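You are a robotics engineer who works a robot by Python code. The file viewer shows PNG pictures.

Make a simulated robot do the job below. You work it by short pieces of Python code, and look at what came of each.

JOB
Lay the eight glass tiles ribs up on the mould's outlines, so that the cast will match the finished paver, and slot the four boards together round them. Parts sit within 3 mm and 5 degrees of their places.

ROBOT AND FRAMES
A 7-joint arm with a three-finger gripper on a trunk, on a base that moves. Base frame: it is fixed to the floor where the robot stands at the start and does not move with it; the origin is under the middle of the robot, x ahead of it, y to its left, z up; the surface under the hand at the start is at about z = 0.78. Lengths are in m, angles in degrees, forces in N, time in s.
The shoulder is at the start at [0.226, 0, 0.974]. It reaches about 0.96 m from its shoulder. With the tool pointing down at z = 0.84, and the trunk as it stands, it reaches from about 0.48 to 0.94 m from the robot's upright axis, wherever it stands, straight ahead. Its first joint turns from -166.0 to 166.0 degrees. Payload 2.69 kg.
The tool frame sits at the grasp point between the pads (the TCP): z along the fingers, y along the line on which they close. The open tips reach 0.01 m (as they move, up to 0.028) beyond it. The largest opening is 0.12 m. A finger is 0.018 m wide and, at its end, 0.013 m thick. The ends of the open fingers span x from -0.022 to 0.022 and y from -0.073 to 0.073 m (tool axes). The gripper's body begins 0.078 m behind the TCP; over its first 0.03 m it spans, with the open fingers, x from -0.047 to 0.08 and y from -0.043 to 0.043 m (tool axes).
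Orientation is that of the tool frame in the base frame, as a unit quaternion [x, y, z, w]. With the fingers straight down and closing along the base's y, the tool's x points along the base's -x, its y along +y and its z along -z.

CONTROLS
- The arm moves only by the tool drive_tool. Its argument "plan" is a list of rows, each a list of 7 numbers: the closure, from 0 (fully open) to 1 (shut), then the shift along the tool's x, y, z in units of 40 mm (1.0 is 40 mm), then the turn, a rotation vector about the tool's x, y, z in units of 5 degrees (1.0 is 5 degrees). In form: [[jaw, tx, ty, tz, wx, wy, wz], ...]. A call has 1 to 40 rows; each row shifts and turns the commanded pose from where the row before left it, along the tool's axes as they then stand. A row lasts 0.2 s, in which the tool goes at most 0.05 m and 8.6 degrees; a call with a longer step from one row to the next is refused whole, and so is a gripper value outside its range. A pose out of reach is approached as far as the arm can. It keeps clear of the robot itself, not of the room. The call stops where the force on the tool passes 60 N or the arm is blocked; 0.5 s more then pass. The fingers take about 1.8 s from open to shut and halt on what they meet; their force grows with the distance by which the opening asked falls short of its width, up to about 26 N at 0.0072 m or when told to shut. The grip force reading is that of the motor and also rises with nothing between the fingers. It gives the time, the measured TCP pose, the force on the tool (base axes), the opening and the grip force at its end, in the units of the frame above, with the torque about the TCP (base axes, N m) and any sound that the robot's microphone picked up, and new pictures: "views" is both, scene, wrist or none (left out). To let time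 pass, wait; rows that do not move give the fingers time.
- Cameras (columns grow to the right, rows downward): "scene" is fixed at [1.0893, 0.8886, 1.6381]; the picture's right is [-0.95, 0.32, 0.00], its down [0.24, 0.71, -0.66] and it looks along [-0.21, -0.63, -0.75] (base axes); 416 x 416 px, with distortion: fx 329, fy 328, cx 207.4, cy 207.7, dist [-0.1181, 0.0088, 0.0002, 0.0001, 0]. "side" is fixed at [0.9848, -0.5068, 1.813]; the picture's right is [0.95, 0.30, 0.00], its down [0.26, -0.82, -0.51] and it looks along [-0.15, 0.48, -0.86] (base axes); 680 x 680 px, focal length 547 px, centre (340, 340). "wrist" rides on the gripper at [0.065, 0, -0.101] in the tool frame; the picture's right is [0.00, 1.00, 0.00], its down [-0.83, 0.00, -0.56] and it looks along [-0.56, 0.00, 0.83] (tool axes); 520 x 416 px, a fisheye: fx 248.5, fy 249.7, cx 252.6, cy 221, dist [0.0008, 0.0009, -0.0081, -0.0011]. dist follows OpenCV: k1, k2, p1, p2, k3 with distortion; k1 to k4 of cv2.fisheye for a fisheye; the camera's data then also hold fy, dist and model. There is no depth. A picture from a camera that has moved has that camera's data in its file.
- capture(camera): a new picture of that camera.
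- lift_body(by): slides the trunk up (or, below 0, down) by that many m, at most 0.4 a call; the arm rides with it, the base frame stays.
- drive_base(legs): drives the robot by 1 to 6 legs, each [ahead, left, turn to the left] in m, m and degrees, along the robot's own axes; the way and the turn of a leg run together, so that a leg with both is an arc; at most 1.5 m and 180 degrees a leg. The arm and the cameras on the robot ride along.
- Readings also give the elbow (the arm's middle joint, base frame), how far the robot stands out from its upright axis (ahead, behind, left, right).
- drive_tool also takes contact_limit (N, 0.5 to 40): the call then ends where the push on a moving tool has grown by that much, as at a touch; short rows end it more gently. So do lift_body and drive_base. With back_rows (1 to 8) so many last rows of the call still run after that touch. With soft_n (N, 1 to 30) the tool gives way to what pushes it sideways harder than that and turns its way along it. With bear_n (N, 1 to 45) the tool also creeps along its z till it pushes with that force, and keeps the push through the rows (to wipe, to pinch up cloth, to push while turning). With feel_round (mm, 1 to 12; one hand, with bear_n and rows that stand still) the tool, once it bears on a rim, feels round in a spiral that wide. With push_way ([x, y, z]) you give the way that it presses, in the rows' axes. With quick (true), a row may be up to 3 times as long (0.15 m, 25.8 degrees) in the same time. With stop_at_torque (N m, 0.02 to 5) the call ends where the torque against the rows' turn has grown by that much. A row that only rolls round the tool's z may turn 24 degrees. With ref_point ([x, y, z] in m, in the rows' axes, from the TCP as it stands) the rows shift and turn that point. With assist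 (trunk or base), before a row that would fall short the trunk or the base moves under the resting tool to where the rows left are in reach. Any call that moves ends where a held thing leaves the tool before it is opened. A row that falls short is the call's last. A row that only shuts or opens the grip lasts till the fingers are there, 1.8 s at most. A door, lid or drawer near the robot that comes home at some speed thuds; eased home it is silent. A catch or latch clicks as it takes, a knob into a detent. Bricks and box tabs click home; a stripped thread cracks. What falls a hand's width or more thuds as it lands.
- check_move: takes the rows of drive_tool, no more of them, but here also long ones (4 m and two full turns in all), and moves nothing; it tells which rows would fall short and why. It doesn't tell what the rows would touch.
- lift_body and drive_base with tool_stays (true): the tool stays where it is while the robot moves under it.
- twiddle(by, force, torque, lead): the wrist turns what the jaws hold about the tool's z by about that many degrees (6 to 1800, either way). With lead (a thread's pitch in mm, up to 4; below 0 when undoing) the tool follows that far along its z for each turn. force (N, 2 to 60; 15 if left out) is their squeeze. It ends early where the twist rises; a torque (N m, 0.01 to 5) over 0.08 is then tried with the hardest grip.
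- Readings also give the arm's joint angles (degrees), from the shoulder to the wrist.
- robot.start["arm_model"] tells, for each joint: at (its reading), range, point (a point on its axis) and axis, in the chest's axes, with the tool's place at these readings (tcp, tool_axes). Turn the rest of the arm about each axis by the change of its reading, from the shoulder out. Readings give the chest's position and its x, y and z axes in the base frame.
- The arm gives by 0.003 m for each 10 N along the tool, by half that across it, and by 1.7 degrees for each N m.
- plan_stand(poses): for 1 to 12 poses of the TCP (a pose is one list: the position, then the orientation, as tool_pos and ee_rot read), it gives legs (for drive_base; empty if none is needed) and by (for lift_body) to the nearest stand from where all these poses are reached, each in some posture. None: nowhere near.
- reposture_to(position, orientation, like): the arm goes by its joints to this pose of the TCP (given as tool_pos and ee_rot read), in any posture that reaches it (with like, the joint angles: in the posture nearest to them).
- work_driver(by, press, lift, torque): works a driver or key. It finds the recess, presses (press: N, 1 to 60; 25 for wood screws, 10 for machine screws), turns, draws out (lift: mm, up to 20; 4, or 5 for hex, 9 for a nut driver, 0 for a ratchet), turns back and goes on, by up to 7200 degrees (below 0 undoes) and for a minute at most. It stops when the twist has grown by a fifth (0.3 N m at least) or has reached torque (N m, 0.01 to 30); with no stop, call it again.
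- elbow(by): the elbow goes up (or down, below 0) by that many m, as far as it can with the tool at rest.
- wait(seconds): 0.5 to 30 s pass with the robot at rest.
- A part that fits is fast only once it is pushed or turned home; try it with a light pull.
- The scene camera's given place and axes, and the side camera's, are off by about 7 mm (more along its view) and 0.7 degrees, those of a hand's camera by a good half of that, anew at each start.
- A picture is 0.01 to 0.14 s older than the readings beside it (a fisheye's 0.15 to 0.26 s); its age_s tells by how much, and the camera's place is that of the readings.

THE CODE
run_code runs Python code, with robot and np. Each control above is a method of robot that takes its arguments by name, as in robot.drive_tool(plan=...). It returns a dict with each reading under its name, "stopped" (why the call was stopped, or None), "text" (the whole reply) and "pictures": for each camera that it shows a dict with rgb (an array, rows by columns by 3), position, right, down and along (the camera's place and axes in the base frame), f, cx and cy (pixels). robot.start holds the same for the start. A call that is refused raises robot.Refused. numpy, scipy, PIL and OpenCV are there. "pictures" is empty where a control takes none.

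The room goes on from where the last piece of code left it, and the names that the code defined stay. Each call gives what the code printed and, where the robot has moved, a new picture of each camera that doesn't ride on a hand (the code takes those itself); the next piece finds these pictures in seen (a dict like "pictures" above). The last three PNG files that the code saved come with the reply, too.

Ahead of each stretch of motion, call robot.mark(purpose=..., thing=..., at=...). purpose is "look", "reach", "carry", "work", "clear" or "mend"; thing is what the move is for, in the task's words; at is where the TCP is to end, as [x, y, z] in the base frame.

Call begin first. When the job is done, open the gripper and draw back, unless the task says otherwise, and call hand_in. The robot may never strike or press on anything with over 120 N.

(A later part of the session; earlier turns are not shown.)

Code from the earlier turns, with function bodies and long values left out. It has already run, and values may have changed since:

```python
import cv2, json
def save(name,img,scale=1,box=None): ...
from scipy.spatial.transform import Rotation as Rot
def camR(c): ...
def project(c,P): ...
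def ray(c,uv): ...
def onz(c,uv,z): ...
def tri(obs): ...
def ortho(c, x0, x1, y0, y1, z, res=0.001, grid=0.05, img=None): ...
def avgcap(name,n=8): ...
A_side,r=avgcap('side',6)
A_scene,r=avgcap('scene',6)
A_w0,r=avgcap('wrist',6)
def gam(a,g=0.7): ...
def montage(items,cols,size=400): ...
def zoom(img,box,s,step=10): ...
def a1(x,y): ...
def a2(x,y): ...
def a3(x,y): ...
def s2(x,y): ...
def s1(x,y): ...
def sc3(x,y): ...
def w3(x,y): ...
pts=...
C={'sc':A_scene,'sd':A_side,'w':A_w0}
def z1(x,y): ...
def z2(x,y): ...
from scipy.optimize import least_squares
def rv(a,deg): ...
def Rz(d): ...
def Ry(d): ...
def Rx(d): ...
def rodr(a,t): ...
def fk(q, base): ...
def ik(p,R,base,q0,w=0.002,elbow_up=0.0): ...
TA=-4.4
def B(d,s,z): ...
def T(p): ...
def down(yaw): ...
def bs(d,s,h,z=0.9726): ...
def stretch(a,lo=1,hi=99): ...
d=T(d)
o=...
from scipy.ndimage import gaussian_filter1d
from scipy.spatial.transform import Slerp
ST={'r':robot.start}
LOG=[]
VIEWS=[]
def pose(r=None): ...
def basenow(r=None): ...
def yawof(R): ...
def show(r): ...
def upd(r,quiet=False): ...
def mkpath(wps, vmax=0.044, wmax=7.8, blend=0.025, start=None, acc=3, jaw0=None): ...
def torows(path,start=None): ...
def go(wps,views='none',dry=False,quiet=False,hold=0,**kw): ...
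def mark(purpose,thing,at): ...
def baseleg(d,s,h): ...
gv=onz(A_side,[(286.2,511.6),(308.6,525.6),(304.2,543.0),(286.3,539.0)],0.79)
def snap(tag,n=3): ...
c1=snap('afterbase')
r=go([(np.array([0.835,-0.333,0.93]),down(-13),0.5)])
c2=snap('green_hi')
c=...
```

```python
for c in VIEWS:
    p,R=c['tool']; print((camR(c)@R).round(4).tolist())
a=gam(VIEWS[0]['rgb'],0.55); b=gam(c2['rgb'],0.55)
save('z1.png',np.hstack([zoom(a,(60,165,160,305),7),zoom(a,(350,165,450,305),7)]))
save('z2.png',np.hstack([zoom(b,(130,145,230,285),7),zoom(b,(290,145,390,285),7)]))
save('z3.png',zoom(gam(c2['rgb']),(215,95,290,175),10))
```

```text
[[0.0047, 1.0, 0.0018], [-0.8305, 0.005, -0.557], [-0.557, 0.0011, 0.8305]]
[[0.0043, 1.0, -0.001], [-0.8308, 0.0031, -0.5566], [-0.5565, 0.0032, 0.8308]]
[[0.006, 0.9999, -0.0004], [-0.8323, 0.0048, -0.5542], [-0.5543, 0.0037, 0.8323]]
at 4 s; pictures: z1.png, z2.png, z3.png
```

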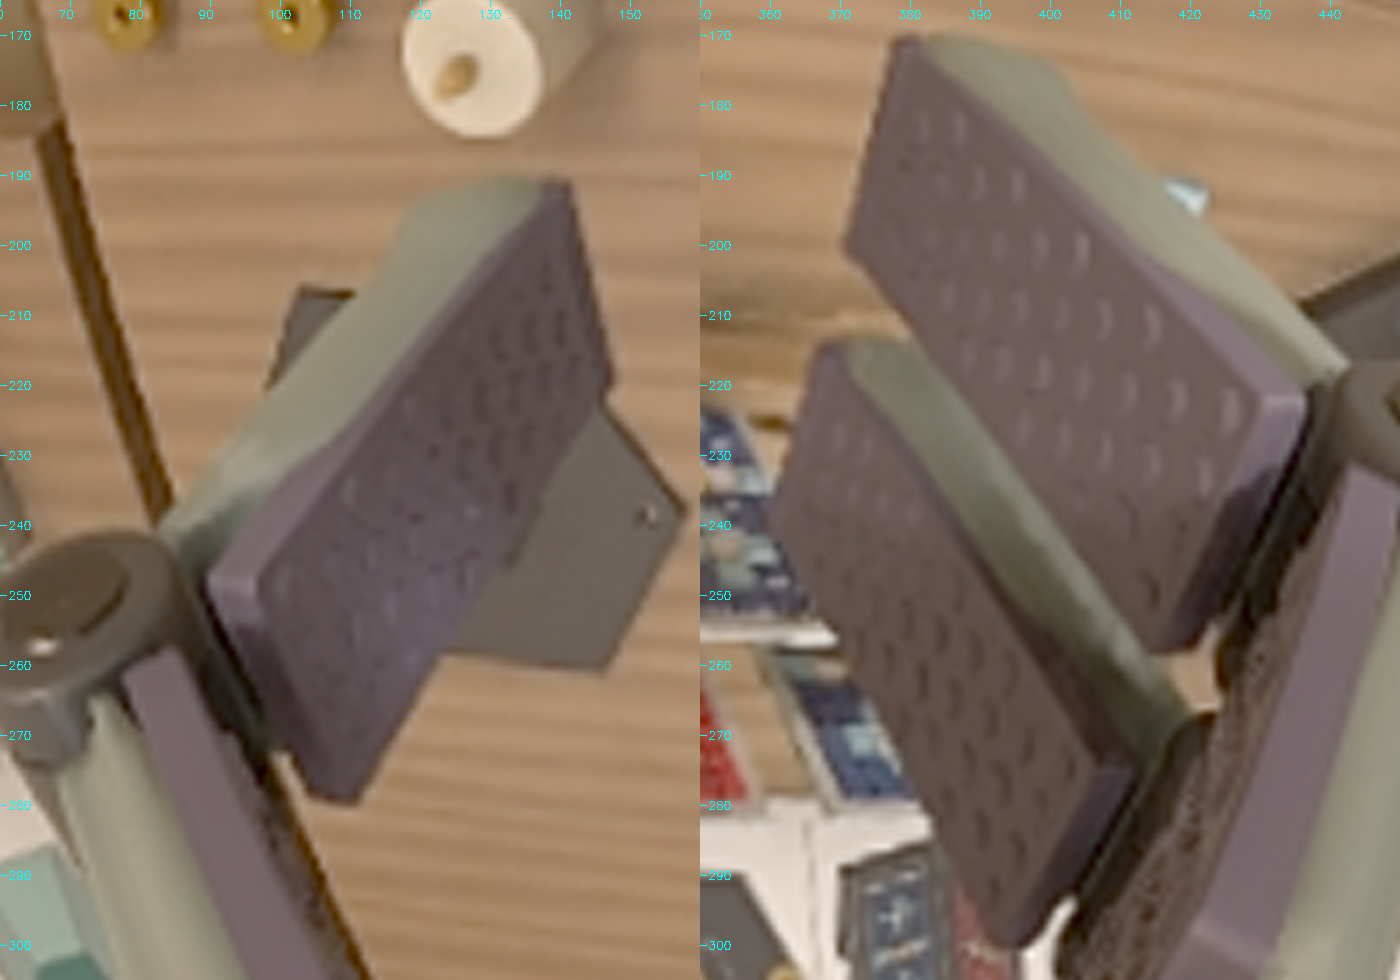

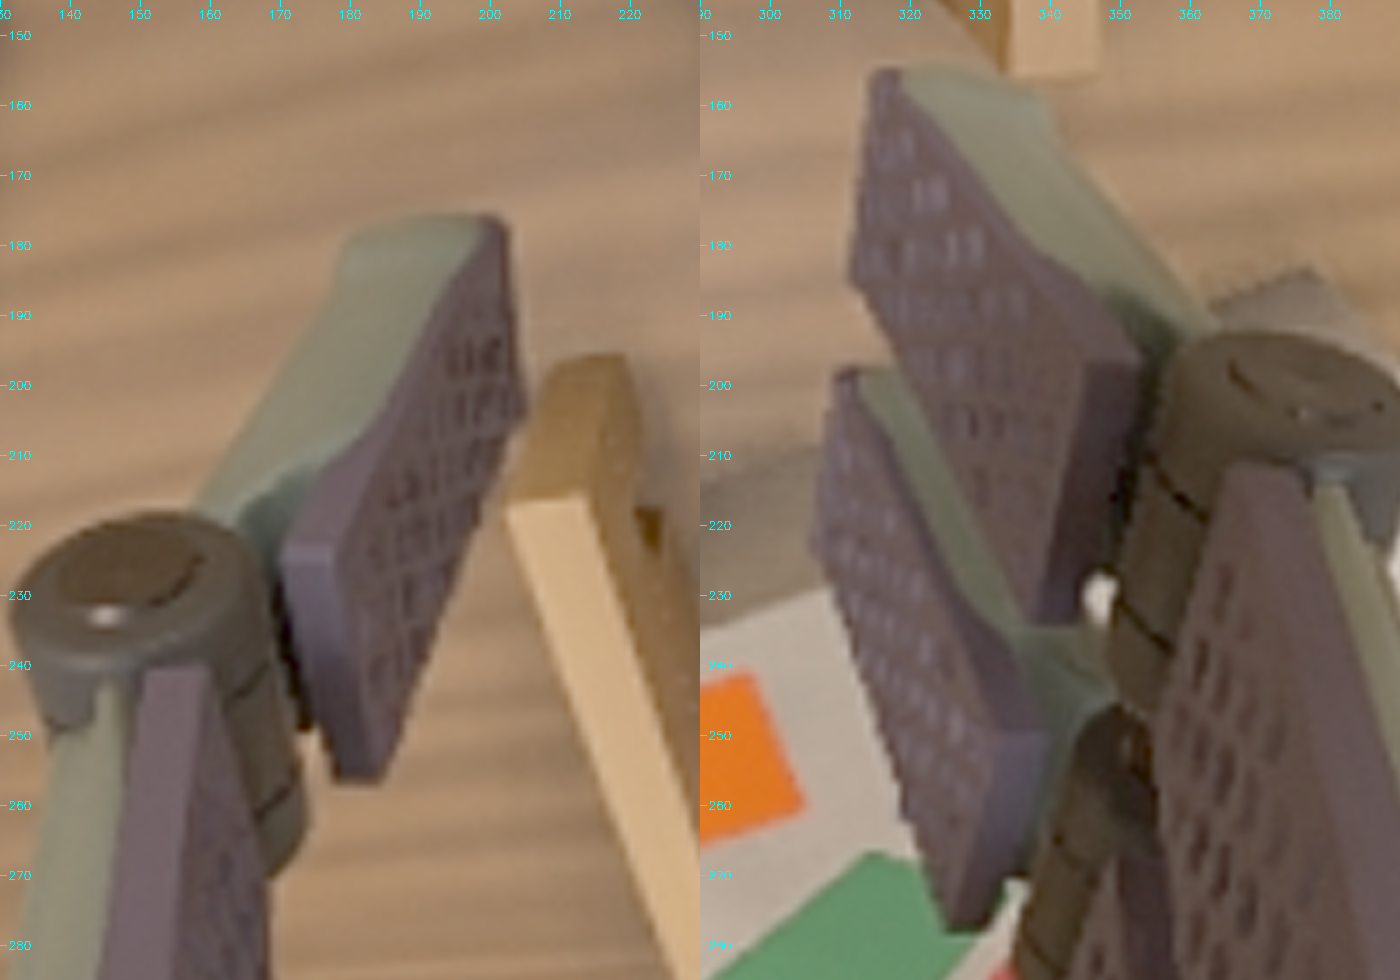

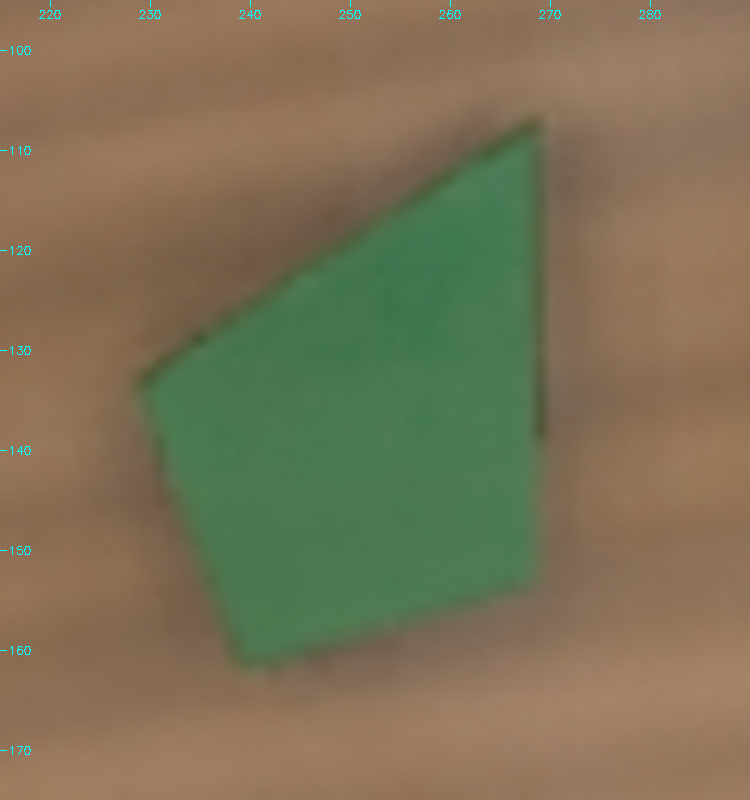

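```python
WI={k:c2[k] for k in ('f','fy','cx','cy','dist','model')}
CM0=Rot.from_matrix(np.mean([camR(c)@c['tool'][1] for c in VIEWS],0)).as_matrix(); CP0=np.array([0.0648,0.0002,-0.1015])
def mkcam(pos,Rm,rgb=None):
    c=dict(WI); c.update(position=np.asarray(pos),right=Rm[0],down=Rm[1],along=Rm[2],rgb=rgb); return c
def pz(o,xy): return (o[0]+(xy[0]%700)/7,o[1]+xy[1]/7)
FO=[]
for w,oL,oR,th,fa,fb in [(0.12,(60,165),(350,165),[(569,183),(613,384),(254,583),(358,803)],[(895,38),(843,247),(1268,398),(1165,655)],[(818,345),(768,517),(1100,765),(1003,950)]),
    (0.06,(130,145),(290,145),[(506,218),(527,411),(331,547),(380,783)],[(872,70),(848,278),(1087,362),(1035,628)],[(834,371),(810,548),(1003,734),(950,933)])]:
    for xc,sy,o,L in [(0,-1,oL,th),(1,1,oR,fa),(-1,1,oR,fb)]:
        for i,xy in enumerate(L): FO.append((w,xc,sy,1-2*(i%2),i//2,pz(o,xy)))
def fres(x):
    cam=mkcam(CP0+x[:3],CM0@Rot.from_rotvec(x[3:6]).as_matrix())
    P=np.array([[xc*x[9]+sx*x[8],sy*w/2,(0.01 if w>0.1 else x[6])-rear*x[7]] for w,xc,sy,sx,rear,uv in FO])
    return (project(cam,P)-np.array([f[-1] for f in FO])).ravel()
s=least_squares(lambda x:np.r_[fres(x),x[:3]/0.004*0.5,x[3:6]/0.007*0.5],[0,0,0,0,0,0,0.025,0.035,0.009,0.013])
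print(s.x*1000,np.degrees(s.x[3:6]),fres(s.x).std()); print(fres(s.x).reshape(-1,2).round(1).tolist())
cov=np.linalg.inv(s.jac.T@s.jac)*fres(s.x).var(); print(np.sqrt(np.diag(cov))*1000)
CPf=CP0+s.x[:3]; CMf=CM0@Rot.from_rotvec(s.x[3:6]).as_matrix(); XF=s.x
def toolfrom(c):
    R=camR(c).T@CM0; R=Rot.from_matrix(R).as_matrix(); return np.asarray(c['position'])-R@CP0,R
def fused(c):
    p1,R1=toolfrom(c); p2,R2=c['tool']; return (p1+p2)/2,Rot.from_matrix((R1+R2)/2).as_matrix()
HE={'p':CPf,'M':CMf}
def wc(c,tool=None):
    p,R=tool or c.get('ba') or fused(c); return mkcam(p+R@HE['p'],HE['M']@R.T,c['rgb'])
guv=[(269.2,106.3),(228.3,133.2),(238.7,162.2),(268.8,153.2)]
for z in (0.78,0.786,0.79):
    g4=onz(wc(c2),guv,z); print(g4,np.linalg.norm(g4[0]-g4[2]),np.linalg.norm(g4[1]-g4[3]))
save('z3.png',np.hstack([zoom(gam(VIEWS[0]['rgb']),(200,230,245,275),12),zoom(gam(c1['rgb']),(250,170,330,250),6.75)]))
save('z2.png',gam(c1['rgb']),2)
```

```text
[ -6.0167  -3.7962   3.782    2.6037 -23.5397   6.4598  26.1368  47.2642   8.3525  12.4856] [ 0.1492 -1.3487  0.3701] 1.0651536792741318
[[-0.8, -1.0], [-1.0, -1.8], [-0.8, -0.5], [-1.3, 0.8], [0.4, -0.1], [0.9, -0.4], [0.2, -0.5], [-0.9, -0.5], [0.9, -0.9], [0.9, -0.5], [0.8, -0.5], [0.2, 0.2], [-0.1, 0.2], [-0.7, -0.2], [3.5, 1.2], [2.7, 1.2], [0.4, 0.9], [0.4, -0.0], [-1.3, -0.1], [-2.2, -0.1], [0.6, -0.0], [0.5, -0.5], [-1.6, 1.1], [-1.6, 1.2]]
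[0.4914 0.6671 0.6294 4.2569 5.4541 3.69   0.3317 0.4506 0.1193 0.1495]
[[ 0.8067 -0.3136  0.78  ]
 [ 0.8246 -0.3591  0.78  ]
 [ 0.8573 -0.3563  0.78  ]
 [ 0.8544 -0.3236  0.78  ]] 0.06621393103883473 0.046386537983757865
[[ 0.806  -0.3139  0.786 ]
 [ 0.8234 -0.3582  0.786 ]
 [ 0.8554 -0.3555  0.786 ]
 [ 0.8526 -0.3236  0.786 ]] 0.06461332119141598 0.0452652218449996
[[ 0.8055 -0.314   0.79  ]
 [ 0.8227 -0.3577  0.79  ]
 [ 0.8541 -0.355   0.79  ]
 [ 0.8513 -0.3236  0.79  ]] 0.06354624795980349 0.04451767775249423
at 4 s; pictures: z3.png, z2.png
```

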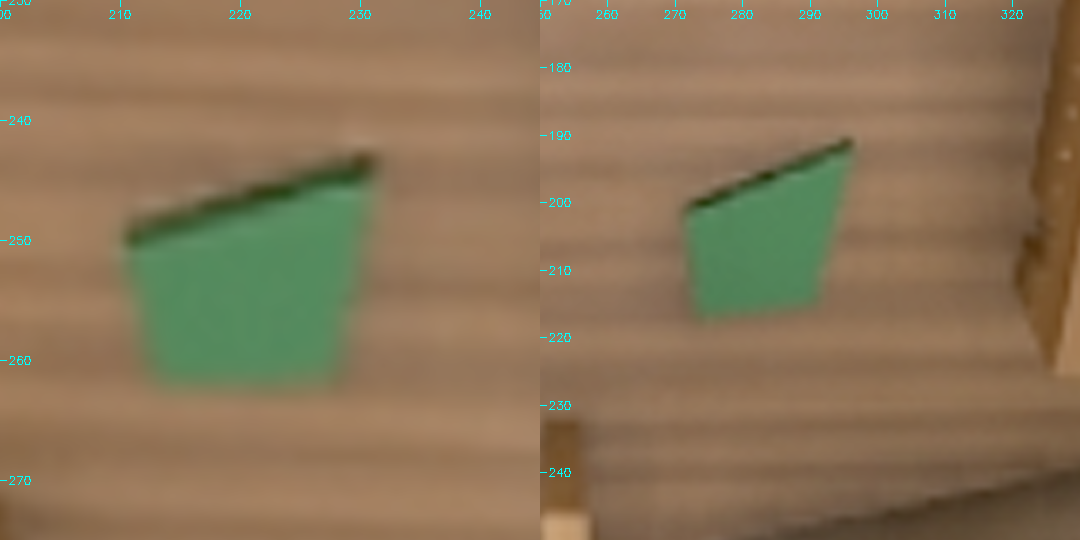

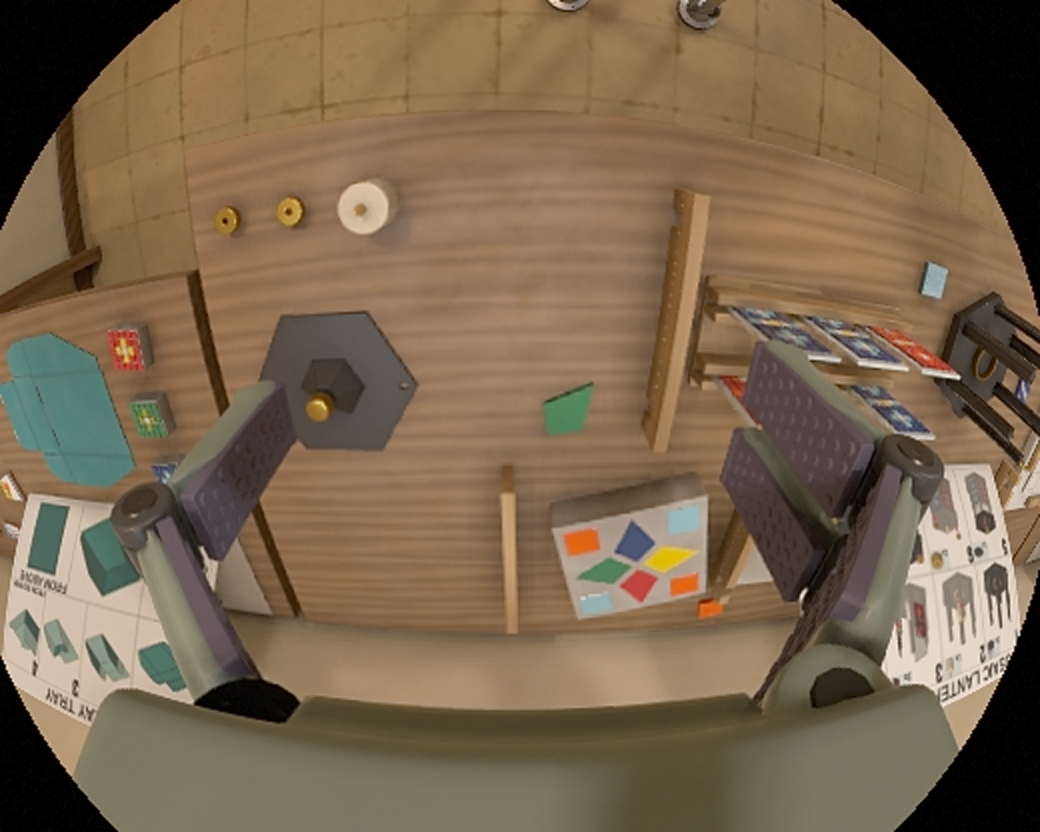

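```python
r=go([(np.array([0.832,-0.338,0.85]),down(-12),0.55)])
c3=snap('green_lo')
save('w1.png',gam(c3['rgb']),2)
def gripmask(w):
    m=np.zeros((416,520),np.uint8); cv2.circle(m,(253,221),268,255,-1)
    m[338:,:]=0
    cam=mkcam(CPf,CMf)
    for sy,xs in ((-1,0.013),(1,0.026)):
        P=[[x,sy*y,z] for x in (-xs,xs) for y,z in ((w/2-0.002,0.03 if w<0.1 else 0.013),(w/2+0.016,0.03 if w<0.1 else 0.013),(w/2-0.002,-0.04),(w/2+0.026,-0.04))]
        cv2.fillConvexPoly(m,cv2.convexHull(project(cam,P).astype(np.int32)),0)
        P=[[x,sy*y,z] for x in (-xs,xs) for y,z in ((w/2-0.002,-0.02),(w/2+0.026,-0.02),(0.012,-0.075),(0.055,-0.075))]
        cv2.fillConvexPoly(m,cv2.convexHull(project(cam,P).astype(np.int32)),0)
    return cv2.erode(m,np.ones((7,7),np.uint8))
UU,VV=np.meshgrid(np.arange(520.),np.arange(416.)); RAYC=ray(mkcam(np.zeros(3),np.eye(3)),np.stack([UU,VV],-1).reshape(-1,2))
def warpmap(ci,cj,z):
    d=RAYC@camR(ci); t=(z-ci['position'][2])/np.minimum(d[:,2],-0.05); return project(cj,ci['position']+d*t[:,None]).reshape(416,520,2).astype(np.float32)
def gray(a):
    x=a.astype(np.float32); y=0.3*x[...,0]+0.3*x[...,1]+0.4*x[...,2]; y=np.log(y+15); y=y-cv2.GaussianBlur(y,(0,0),10); return np.clip(128+y*170,0,255).astype(np.uint8)
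def track(i,js,z=0.79,maxn=150,q=0.03,maxd=0.6,extra=None):
    vi=VIEWS[i]; ci=wc(vi); gi=gray(vi['rgb']); mi=gripmask(vi['w'])
    if vi.get('mask') is not None: mi=mi&vi['mask']
    d=RAYC@camR(ci); t=((z-ci['position'][2])/np.minimum(d[:,2],-0.05)).reshape(416,520); mi=mi*(t<maxd).astype(np.uint8)
    if extra is not None: mi=mi&extra
    p=cv2.goodFeaturesToTrack(gi,maxn,q,7,mask=mi,blockSize=5)
    tr=[{i:tuple(x)} for x in p[:,0]]
    for j in js:
        vj=VIEWS[j]; cj=wc(vj); mp=warpmap(ci,cj,z)
        gj=gray(cv2.remap(vj['rgb'],mp[...,0],mp[...,1],cv2.INTER_CUBIC)); mj=gripmask(vj['w'])
        if vj.get('mask') is not None: mj=mj&vj['mask']
        mj=cv2.remap(mj,mp[...,0],mp[...,1],cv2.INTER_NEAREST)
        p2,st,er=cv2.calcOpticalFlowPyrLK(gi,gj,p,None,winSize=(13,13),maxLevel=2)
        pb,st2,_=cv2.calcOpticalFlowPyrLK(gj,gi,p2,None,winSize=(13,13),maxLevel=2)
        for k in range(len(p)):
            u,v=p2[k,0]
            if not(st[k] and st2[k]) or np.linalg.norm(pb[k]-p[k])>0.3 or not(7<u<512 and 7<v<408) or not mj[int(v),int(u)]: continue
            a=cv2.getRectSubPix(gi,(13,13),tuple(map(float,p[k,0]))).astype(float).ravel(); b=cv2.getRectSubPix(gj,(13,13),(float(u),float(v))).astype(float).ravel()
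            if np.corrcoef(a,b)[0,1]<0.9: continue
            tr[k][j]=tuple(float(cv2.getRectSubPix(np.ascontiguousarray(mp[...,m]),(1,1),(float(u),float(v)))[0,0]) for m in (0,1))
    return [t for t in tr if len(t)>=2]
TR=track(1,[0,2,3])+track(2,[3,0])
print(len(TR),[sum(1 for t in TR if j in t) for j in range(4)])
im=gam(c2['rgb']).copy()
for t in TR:
    if 2 in t: cv2.circle(im,tuple(int(x) for x in t[2]),2,(255,0,0),-1)
im[gripmask(0.06)==0]//=2
save('w2.png',im,2)
```

```text
t=4.9 stop: None | p [ 0.8319 -0.3377  0.8485] T [ 0.8554 -0.2729  0.8485] yaw -12.1 zax [ 0.     0.004 -1.   ] | F [-0.2, -0.6, -0.3] w 0.0543 gf 0.1 | q [-22.8, 98.4, 82.0, 92.4, 81.3, 97.7, 117.2] elbT [0.707 0.053 1.033] chz 0.9745
   >> joints allow a turn about the tool's z of: [50.0, -290.0]
   err mm [-0.1  0.3 -1.5] deg [ 0.23 -0.02 -0.06]
56 [29, 28, 41, 27]
at 5 s; pictures: scene, side, w1.png, w2.png
```

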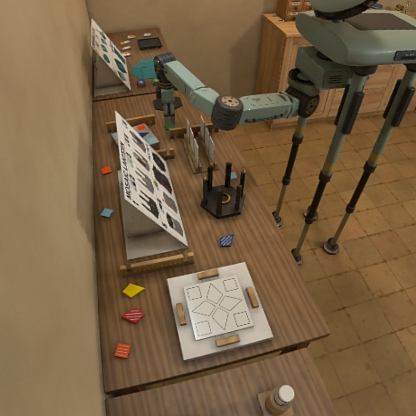

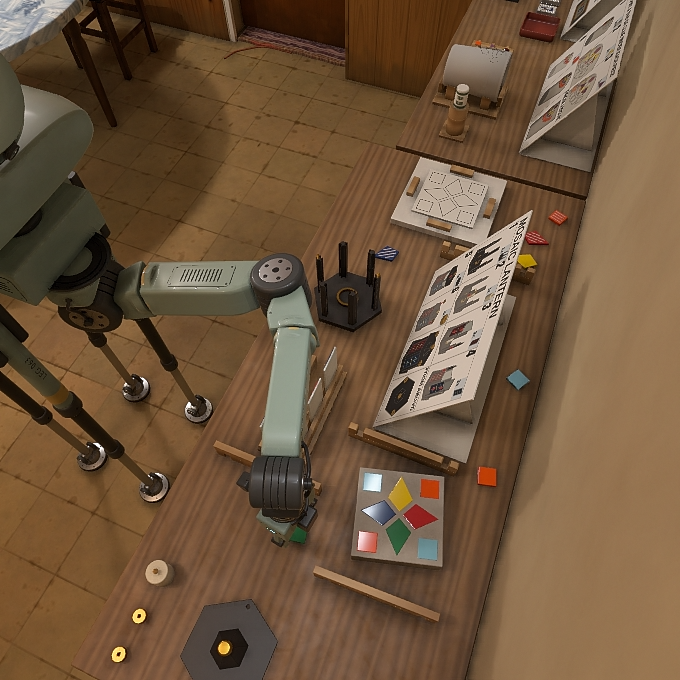

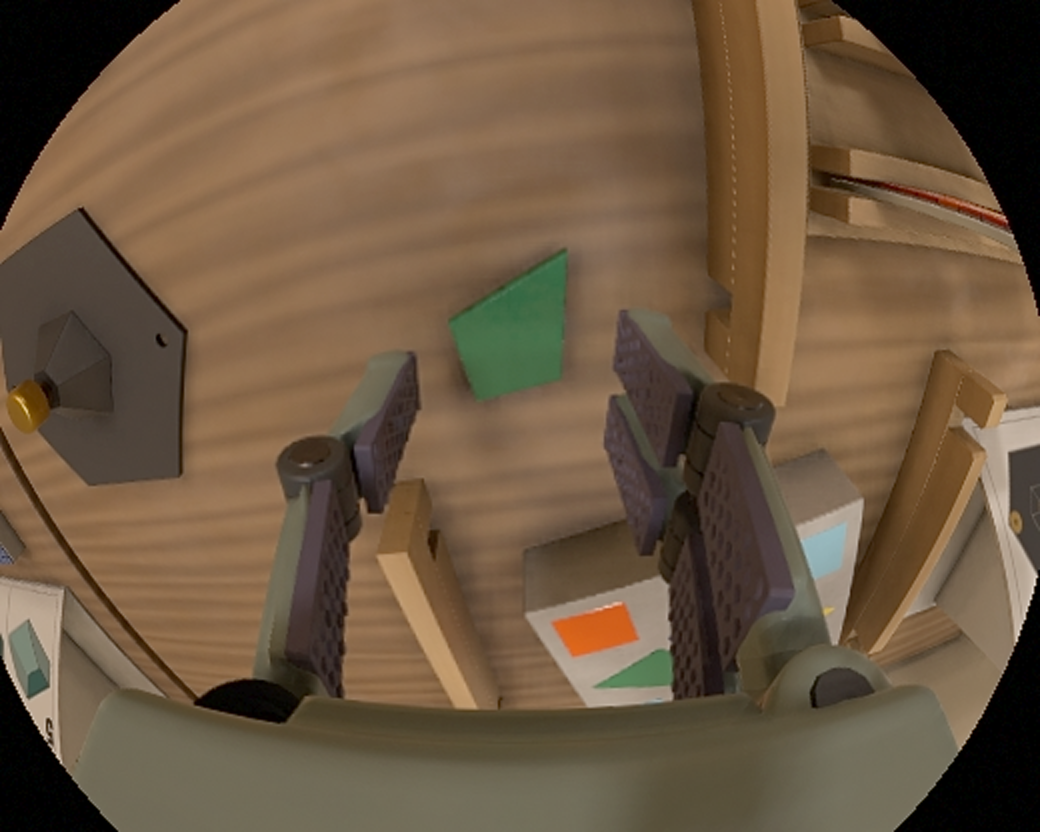

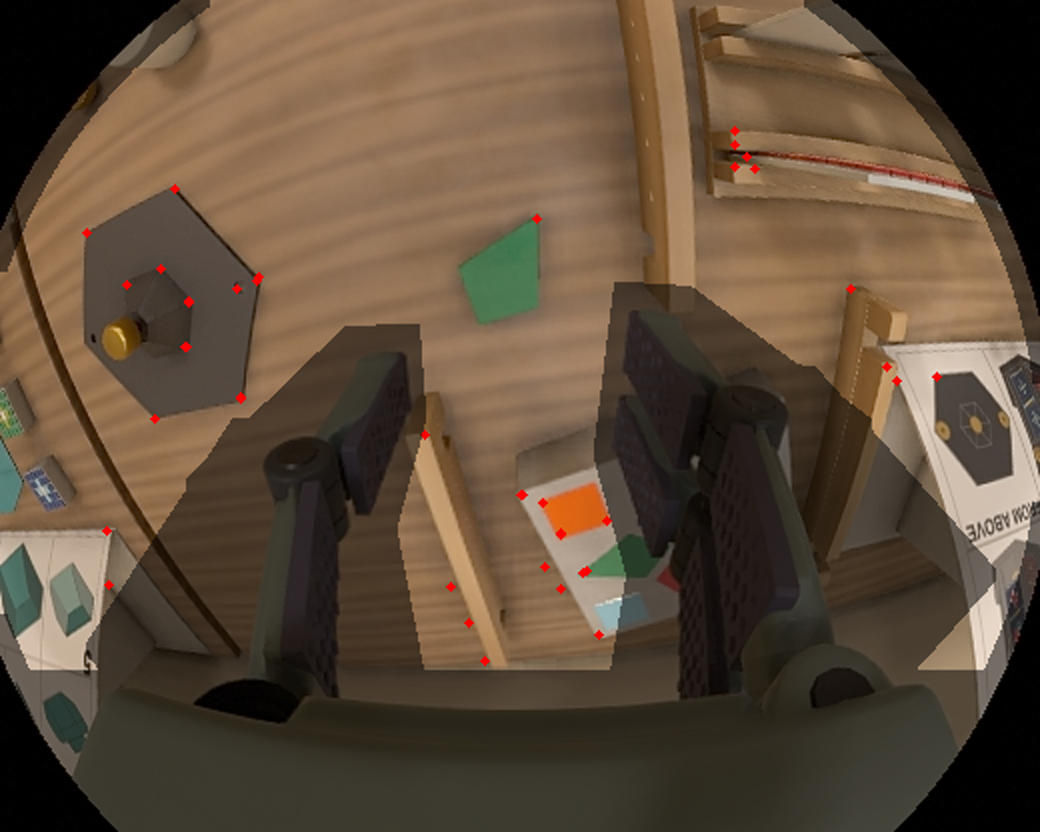

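```python
from scipy.sparse import lil_matrix
TR=track(1,[0,2,3],q=0.01,maxn=250)+track(2,[3,0],q=0.01,maxn=250)
def bundle(TR,views=None,fing=2.0,sp=0.0006,sr=0.1,fixHE=False,verbose=True):
    views=views or sorted({j for t in TR for j in t}); vi={j:k for k,j in enumerate(views)}
    T0=[fused(VIEWS[j]) for j in views]; cams={j:wc(VIEWS[j],T0[vi[j]]) for j in views}
    X=[];keep=[]
    for t in TR:
        P,e=tri([(cams[j],uv) for j,uv in t.items()])
        if max(np.linalg.norm(project(cams[j],P)-uv) for j,uv in t.items())<6 and 0.6<P[2]<1.2: X.append(P); keep.append(t)
    X=np.array(X); ob=[(vi[j],k,uv) for k,t in enumerate(keep) for j,uv in t.items()]
    oi=np.array([o[0] for o in ob]); ok=np.array([o[1] for o in ob]); ouv=np.array([o[2] for o in ob]); nv=len(views)
    h0=np.r_[HE['p']-CP0,Rot.from_matrix(CM0.T@HE['M']).as_rotvec()]
    c0=mkcam(np.zeros(3),np.eye(3))
    def unpack(x):
        hp=CP0+x[:3]; hM=CM0@Rot.from_rotvec(x[3:6]).as_matrix(); D=x[10:10+6*nv].reshape(nv,6)
        Ps=np.array([t[0] for t in T0])+D[:,:3]; Rs=Rot.from_rotvec(D[:,3:]).as_matrix()@np.array([t[1] for t in T0])
        return hp,hM,Ps,Rs,D,x[10+6*nv:].reshape(-1,3)
    def rep(x):
        hp,hM,Ps,Rs,D,XX=unpack(x)
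        Q=(np.einsum('nji,nj->ni',Rs[oi],XX[ok]-Ps[oi])-hp)@hM.T
        return project(c0,Q)-ouv
    def f(x):
        D=x[10:10+6*nv].reshape(nv,6); e=rep(x)/0.3; n=np.linalg.norm(e,axis=1,keepdims=True)+1e-9
        e=e*np.sqrt(np.log1p(n**2/2)*2)/n
        pri=(x[:6]-h0)/1e-6 if fixHE else np.r_[x[:3]/0.004,x[3:6]/0.007]
        return np.r_[e.ravel(),(D[:,:3]/sp).ravel(),(D[:,3:]/np.radians(sr)).ravel(),pri,fres(x[:10])/fing]
    x=np.r_[h0,XF[6:],np.zeros(6*nv),X.ravel()]
    m=2*len(ob); nres=len(f(x)); S=lil_matrix((nres,len(x)),dtype=int); S[:,:10]=1; S[m:m+6*nv,10:10+6*nv]=1
    for n,(a,k,_) in enumerate(ob): S[2*n:2*n+2,10+6*a:16+6*a]=1; S[2*n:2*n+2,10+6*nv+3*k:13+6*nv+3*k]=1
    from scipy.optimize._numdiff import approx_derivative, group_columns
    grp=group_columns(S); lam=1e-4; r0=f(x)
    for it in range(40):
        J=approx_derivative(f,x,method='2-point',abs_step=1e-7,f0=r0,sparsity=(S,grp)); H=(J.T@J).toarray(); gq=J.T@r0
        while True:
            dx=-np.linalg.solve(H+lam*np.diag(np.diag(H))+1e-6*np.eye(len(x)),gq); r1=f(x+dx)
            if r1@r1<=r0@r0 or lam>1e3: break
            lam*=10
        done=r0@r0-r1@r1<1e-3; x=x+dx; r0=r1; lam=max(lam/10,1e-9)
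        if done: break
    hp,hM,Ps,Rs,D,XX=unpack(x); sd=np.sqrt(np.diag(np.linalg.inv(H+1e-6*np.eye(len(x))))[:6])
    HE['p'],HE['M']=hp,hM
    for j in views: VIEWS[j]['ba']=(Ps[vi[j]],Rs[vi[j]])
    if verbose:
        print('pts',len(XX),'med px',np.median(np.linalg.norm(rep(x),axis=1)).round(2),'HE mm',(x[:3]*1000).round(2),'deg',np.degrees(x[3:6]).round(2),'sd',(sd[:3]*1000).round(2),np.degrees(sd[3:]).round(2),'fing',x[6:10],fres(x[:10]).std().round(2))
        print('view corr mm',(D[:,:3]*1000).std(0).round(2),'deg',np.degrees(D[:,3:]).std(0).round(3))
    return XX,keep,x
XX,keep,xb=bundle(TR)
for c in VIEWS: print(((c['ba'][0]-c['tool'][0])*1000).round(1),((c['ba'][0]-toolfrom(c)[0])*1000).round(1))
save('z3.png',zoom(gam(c3['rgb']),(215,115,295,210),10))
print(np.sort(XX[:,2]).round(4)[:60])
```

```text
pts 104 med px 0.11 HE mm [-4.24 -2.73  5.4 ] deg [-0.2  -0.2   0.03] sd [0.39 0.4  0.72] [0.17 0.14 0.15] fing [0.0258 0.0464 0.0084 0.0126] 1.26
view corr mm [0.47 0.22 0.36] deg [0.04  0.078 0.014]
[ 0.6  0.5 -0.2] [-1.   0.1  0.2]
[ 0.5 -0.4  0.6] [ 0.5 -0.3 -0.2]
[-1.   0.1 -0.3] [-0.3 -0.1 -0.8]
[ 0.8 -0.6  0.9] [-0.1  0.8 -0.2]
[0.7614 0.7687 0.7692 0.7713 0.7715 0.7715 0.7722 0.7725 0.7725 0.7728 0.7733 0.7734 0.7737 0.7737 0.7741 0.7743 0.7745 0.7747 0.7754 0.7755 0.7755 0.7755
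 0.7756 0.7756 0.7759 0.7763 0.7763 0.7763 0.7766 0.7768 0.7768 0.7768 0.7769 0.7774 0.7778 0.778  0.7782 0.7784 0.7785 0.7786 0.7787 0.7787 0.7788 0.7789
 0.7789 0.7789 0.7792 0.7794 0.7795 0.7797 0.7799 0.7801 0.7804 0.7805 0.7812 0.7813 0.8008 0.8047 0.805  0.8075]
at 5 s; pictures: z3.png
```

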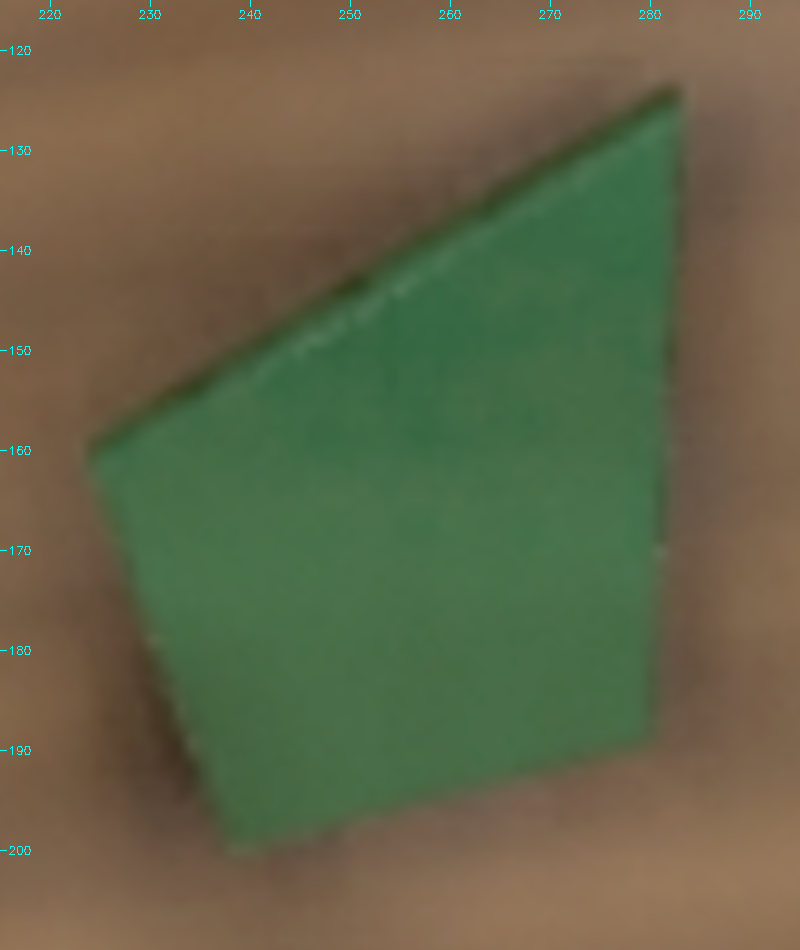

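```python
from scipy.ndimage import map_coordinates
G={'a':0.0225,'b':0.042,'w':0.0228,'h':0.017,'t':0.005,'z':0.775}
def poly(kind,g=None):
    g=g or G
    if kind=='kite': return np.array([[g['b'],0],[0,g['w']],[-g['a'],0],[0,-g['w']]])
    h=g['h']; return np.array([[h,h],[-h,h],[-h,-h],[h,-h]])
def place2(P2,x,y,th):
    c,s=np.cos(np.radians(th)),np.sin(np.radians(th)); return P2@np.array([[c,s],[-s,c]])+[x,y]
def samp(img,uv):
    return np.stack([map_coordinates(img[...,k].astype(np.float32),[uv[...,1],uv[...,0]],order=1,mode='nearest') for k in range(3)],-1)
def reach(w): return np.interp(w,[0,0.02,0.04,0.06,0.09,0.12],[0.026,0.028,0.0277,0.0258,0.020,0.01])
def tightmask(w):
    m=np.zeros((416,520),np.uint8); cv2.circle(m,(253,221),270,255,-1); m[345:,:]=0
    cam=mkcam(HE['p'],HE['M']); r=reach(w)
    for sy,xs in ((-1,0.0095),(1,0.0225)):
        P=[[x,sy*y,z] for x in (-xs,xs) for y,z in ((w/2,r),(w/2+0.013,r),(w/2,r-0.047),(w/2+0.013,r-0.047))]
        cv2.fillConvexPoly(m,cv2.convexHull(np.round(project(cam,P)).astype(np.int32)),0)
        P=[[x,sy*y,z] for x in (-xs-.002,xs+.002) for y,z in ((w/2+0.002,r-0.045),(w/2+0.022,r-0.045),(0.018,-0.075),(0.045,-0.075))]
        cv2.fillConvexPoly(m,cv2.convexHull(np.round(project(cam,P)).astype(np.int32)),0)
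    return cv2.erode(m,np.ones((5,5),np.uint8))
def siledges(V,z0,t,cpos,fr):
    out=[]
    for i in range(4):
        A,Bq=V[i],V[(i+1)%4]; e=Bq-A; n=np.array([e[1],-e[0]])/np.linalg.norm(e)
        z=z0 if (cpos[:2]-A)@n>0 else z0+t
        P=np.c_[A+fr[:,None]*e,np.full(len(fr),z)]; out.append((P,np.r_[e/np.linalg.norm(e),0],np.r_[n,0]))
    return out
def findedges(cam,mask,edges,cen,rng):
    res=[]; o=np.arange(-rng-2.5,rng+2.51,0.25); img=cam['rgb']
    for i,(P,e,n) in enumerate(edges):
        uv=project(cam,P); tg=project(cam,P+e*1e-4)-uv; tg/=np.linalg.norm(tg,axis=1,keepdims=True); nn=np.c_[tg[:,1],-tg[:,0]]
        nn*=np.sign(((project(cam,P+n*1e-4)-uv)*nn).sum(1))[:,None]
        for k in range(len(P)):
            L=uv[k]+o[:,None]*nn[k]
            if L.min()<1 or L[:,0].max()>img.shape[1]-2 or L[:,1].max()>img.shape[0]-2: continue
            if mask is not None and not mask[np.round(L[:,1]).astype(int),np.round(L[:,0]).astype(int)].all(): continue
            c=(samp(img,L)+samp(img,L+tg[k])+samp(img,L-tg[k]))/3; out=c[-5:].mean(0); u=out/np.linalg.norm(out)
            dv=cen-(cen@u)*u; mag=np.linalg.norm(dv)
            if mag<8: continue
            sig=(c@dv/mag)/(np.linalg.norm(c,axis=1)*0.7+0.3*np.linalg.norm(out))*np.linalg.norm(cen)/mag
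            gr=-np.gradient(gaussian_filter1d(sig,2)); j=8+np.argmax(gr[8:-8])
            if gr[j]<0.03: continue
            wv=np.clip(gr[j-6:j+7]-0.3*gr[j],0,None); off=(wv*o[j-6:j+7]).sum()/wv.sum()
            res.append((i,k,uv[k]+off*nn[k],nn[k]))
    return res
def fittile(kind,x0,views,z0=None,free=(),rngs=(5,3,2),draw=None,col=None,cams=None):
    z0=G['z'] if z0 is None else z0
    cams=cams or [wc(v) for v in views]; masks=[tightmask(v['w']) if 'w' in v else None for v in views]; fr=np.linspace(0.14,0.86,12)
    g0=dict(G); g0['z']=z0; x=np.r_[x0,[g0[k] for k in free]].astype(float)
    def model(x):
        g=dict(g0); g.update(zip(free,x[3:])); return place2(poly(kind,g),*x[:3]),g
    for rng in rngs:
        V,g=model(x); obs=[]
        for cam,m in zip(cams,masks):
            inner=np.c_[V.mean(0)+0.6*np.vstack([V-V.mean(0),(V+np.roll(V,1,0))/2-V.mean(0),[[0,0]]]),np.full(9,g['z']+g['t'])]
            cen=np.median(samp(cam['rgb'],project(cam,inner)),0) if col is None else np.array(col,float)
            obs.append(findedges(cam,m,siledges(V,g['z'],g['t'],cam['position'],fr),cen,rng))
        def f(x):
            V,g=model(x); r=[]
            for cam,ob in zip(cams,obs):
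                U=[project(cam,E[0]) for E in siledges(V,g['z'],g['t'],cam['position'],fr)]
                r+=[(U[i][k]-uv)@n for i,k,uv,n in ob]
            return np.array(r)
        s=least_squares(f,x,loss='soft_l1',f_scale=0.4,x_scale=np.r_[1e-3,1e-3,1,[1e-3]*len(free)]); x=s.x
    V,g=model(x)
    print(kind,'xy',x[:2],'T',T([x[0],x[1],0])[:2],'th %.2f'%x[2],{k:round(float(g[k]),4) for k in free},'n',[np.bincount([o[0] for o in ob],minlength=4).tolist() for ob in obs],'rms %.2f'%np.sqrt(np.mean(s.fun**2)))
    if draw:
        ims=[]
        for cam in cams:
            U=project(cam,np.r_[np.c_[V,np.full(4,g['z'])],np.c_[V,np.full(4,g['z']+g['t'])]]); c0=U.mean(0); h=np.abs(U-c0).max()*1.4; sc=200/h
            im=montage([(gam(cam['rgb']),c0,h)],1,400)
            for zz,cl in ((g['z'],(0,0,255)),(g['z']+g['t'],(255,255,255))):
                for i in range(4):
                    Lp=np.c_[V[i]+np.linspace(0,1,9)[:,None]*(V[(i+1)%4]-V[i]),np.full(9,zz)]
                    for q in (project(cam,Lp)-c0)*sc+200: cv2.circle(im,(int(round(q[0])),int(round(q[1]))),1,cl,-1)
            ims.append(im)
        save(draw,np.hstack(ims[-4:]))
    return x,g
def kiteinit(V):
    # V: tip, side, inner, side
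    c=(V[1]+V[3])/2; d=V[0]-V[2]; return [c[0],c[1],np.degrees(np.arctan2(d[1],d[0]))]
x0=kiteinit(onz(wc(c3),[(283.2,125),(223.5,161),(238,201),(280.3,189.5)],0.78)); print(x0)
xg,gg=fittile('kite',x0,VIEWS[:4],free=('a','b','w','t','z'),draw='f.png')
```

```text
[np.float64(0.8420184655641169), np.float64(-0.34280648867655195), np.float64(139.8661171156188)]
kite xy [ 0.8404 -0.3426] T [ 0.8642 -0.2771] th 139.77 {'a': 0.0227, 'b': 0.0415, 'w': 0.0226, 't': 0.0023, 'z': 0.7816} n [[12, 12, 12, 12], [12, 12, 12, 12], [12, 12, 12, 12], [12, 12, 12, 12]] rms 0.12
at 5 s; pictures: f.png
```

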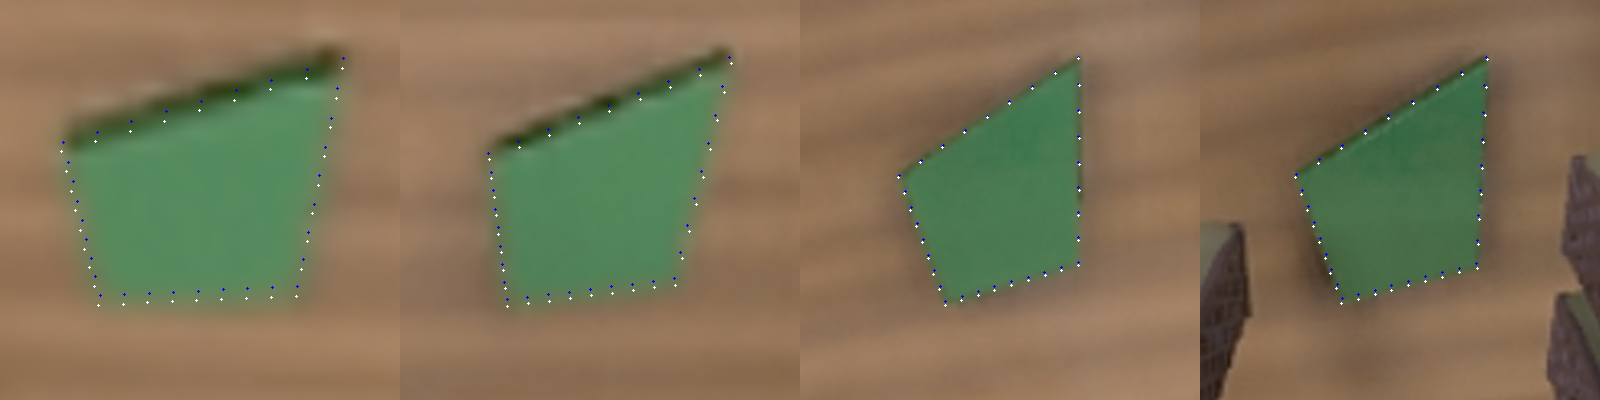

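```python
G.update(a=0.0227,b=0.0415,w=0.0226,t=0.0055,z=0.778)
def jw(w): return 1-w/0.12
def kitegrasp(x,side,delta=0.0):
    # two fingers on the long edge at the kite's side*y; returns xy and hand yaw
    L=np.hypot(G['b'],G['w']); n=np.array([G['w'],side*G['b']])/L; e=np.array([G['b'],-side*G['w']])/L
    W=2*G['w']*G['b']/L; c=np.array([0,-side*G['w']])+n*W/2+e*delta
    return place2(c[None],*x[:3])[0], x[2]+np.degrees(np.arctan2(n[1],n[0]))-90
def now():
    c=VIEWS[-1]
    if c['read'] is LOG[-1]: return c.get('ba') or fused(c)
    return pose()
xy,yaw=kitegrasp(xg,-1); print(xy,yaw)
mark('reach','green kite tile',[*xy,0.806])
r=go([([*xy,0.816],down(yaw),jw(0.049))],start=now())
r=robot.drive_tool(plan=[[jw(0.049),0,0,0.0012/0.04,0,0,0]]*14,contact_limit=2.0); upd(r)
c4=snap('green_touch'); print(fused(c4)[0])
save('w1.png',zoom(gam(c4['rgb']),(170,120,350,260),6))
```

```text
[ 0.8298 -0.3404] -11.655878587411848
t=5.8 stop: None | p [ 0.8287 -0.3399  0.8173] T [ 0.8523 -0.2753  0.8173] yaw -11.5 zax [-0.    -0.004 -1.   ] | F [0.4, 0.3, 0.3] w 0.0493 gf 0.0 | q [-23.3, 95.9, 84.3, 94.3, 83.5, 94.9, 115.7] elbT [0.705 0.056 1.016] chz 0.9745
   >> joints allow a turn about the tool's z of: [50.0, -290.0]
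   err mm [-1.1  0.5  1.3] deg [-0.23  0.02  0.18]
t=8.3 stop: stopped in row 10: the force on the tool changed by as much as was asked; the commanded pose now lies on the row's line, as far along as the tool got | p [ 0.8291 -0.3409  0.8084] T [ 0.8528 -0.2763  0.8084] yaw -11.5 zax [-0.    -0.004 -1.   ] | F [-0.6, 0.2, 0.0] w 0.0493 gf 0.0 | q [-23.4, 95.4, 85.0, 94.6, 84.1, 94.3, 115.7] elbT [0.705 0.057 1.01 ] chz 0.9745
   >> joints allow a turn about the tool's z of: [50.0, -290.0]
   >> stopped in row 10: the force on the tool changed by as much as was asked; the commanded pose now lies on the row's line, as far along as the tool got
[ 0.829  -0.3403  0.8086]
at 8 s; pictures: scene, side, w1.png
```

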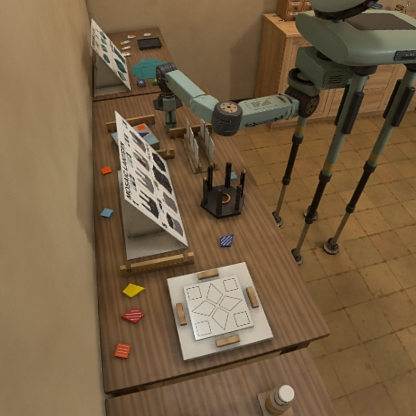

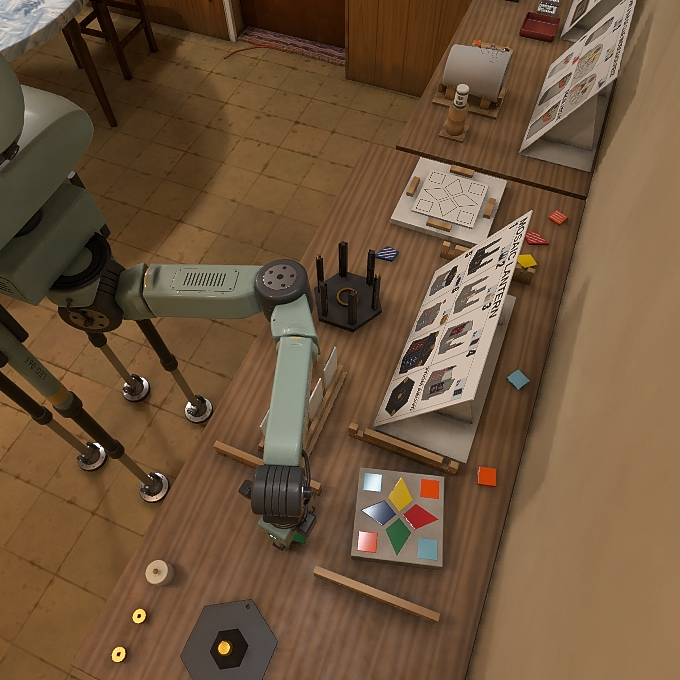

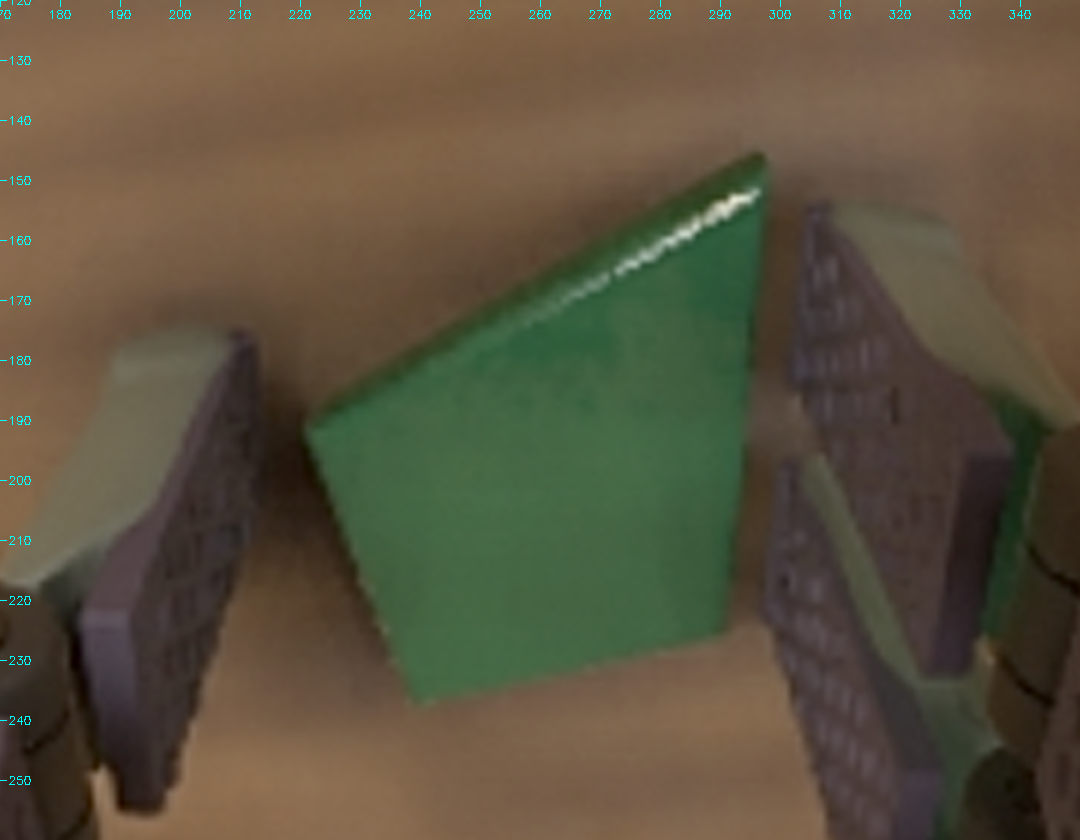

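```python
xg2,gg2=fittile('kite',xg[:3],[c4],free=('z',),draw='f.png')
p,R=now()
r=go([(p+[0,0,0.0008],R,jw(0.0345))],start=(p,R),hold=3)
c5=snap('green_closed')
save('w1.png',zoom(gam(c5['rgb']),(170,120,350,260),6))
```

```text
kite xy [ 0.8408 -0.3428] T [ 0.8647 -0.2773] th 139.34 {'z': 0.7786} n [[12, 12, 12, 9]] rms 0.50
t=9.6 stop: None | p [ 0.8277 -0.3391  0.8087] T [ 0.8513 -0.2746  0.8087] yaw -11.5 zax [-0.    -0.004 -1.   ] | F [0.3, 0.5, -0.6] w 0.0404 gf 15.5 | q [-23.5, 95.4, 84.9, 94.9, 84.0, 94.3, 115.5] elbT [0.707 0.055 1.011] chz 0.9745
   >> mean force: [0.11, -0.24, 0.03]
   >> joints allow a turn about the tool's z of: [50.0, -290.0]
   err mm [-1.3  1.2 -0.7] deg [ 0.01 -0.02  0.06]
at 10 s; pictures: scene, side, f.png, w1.png
```

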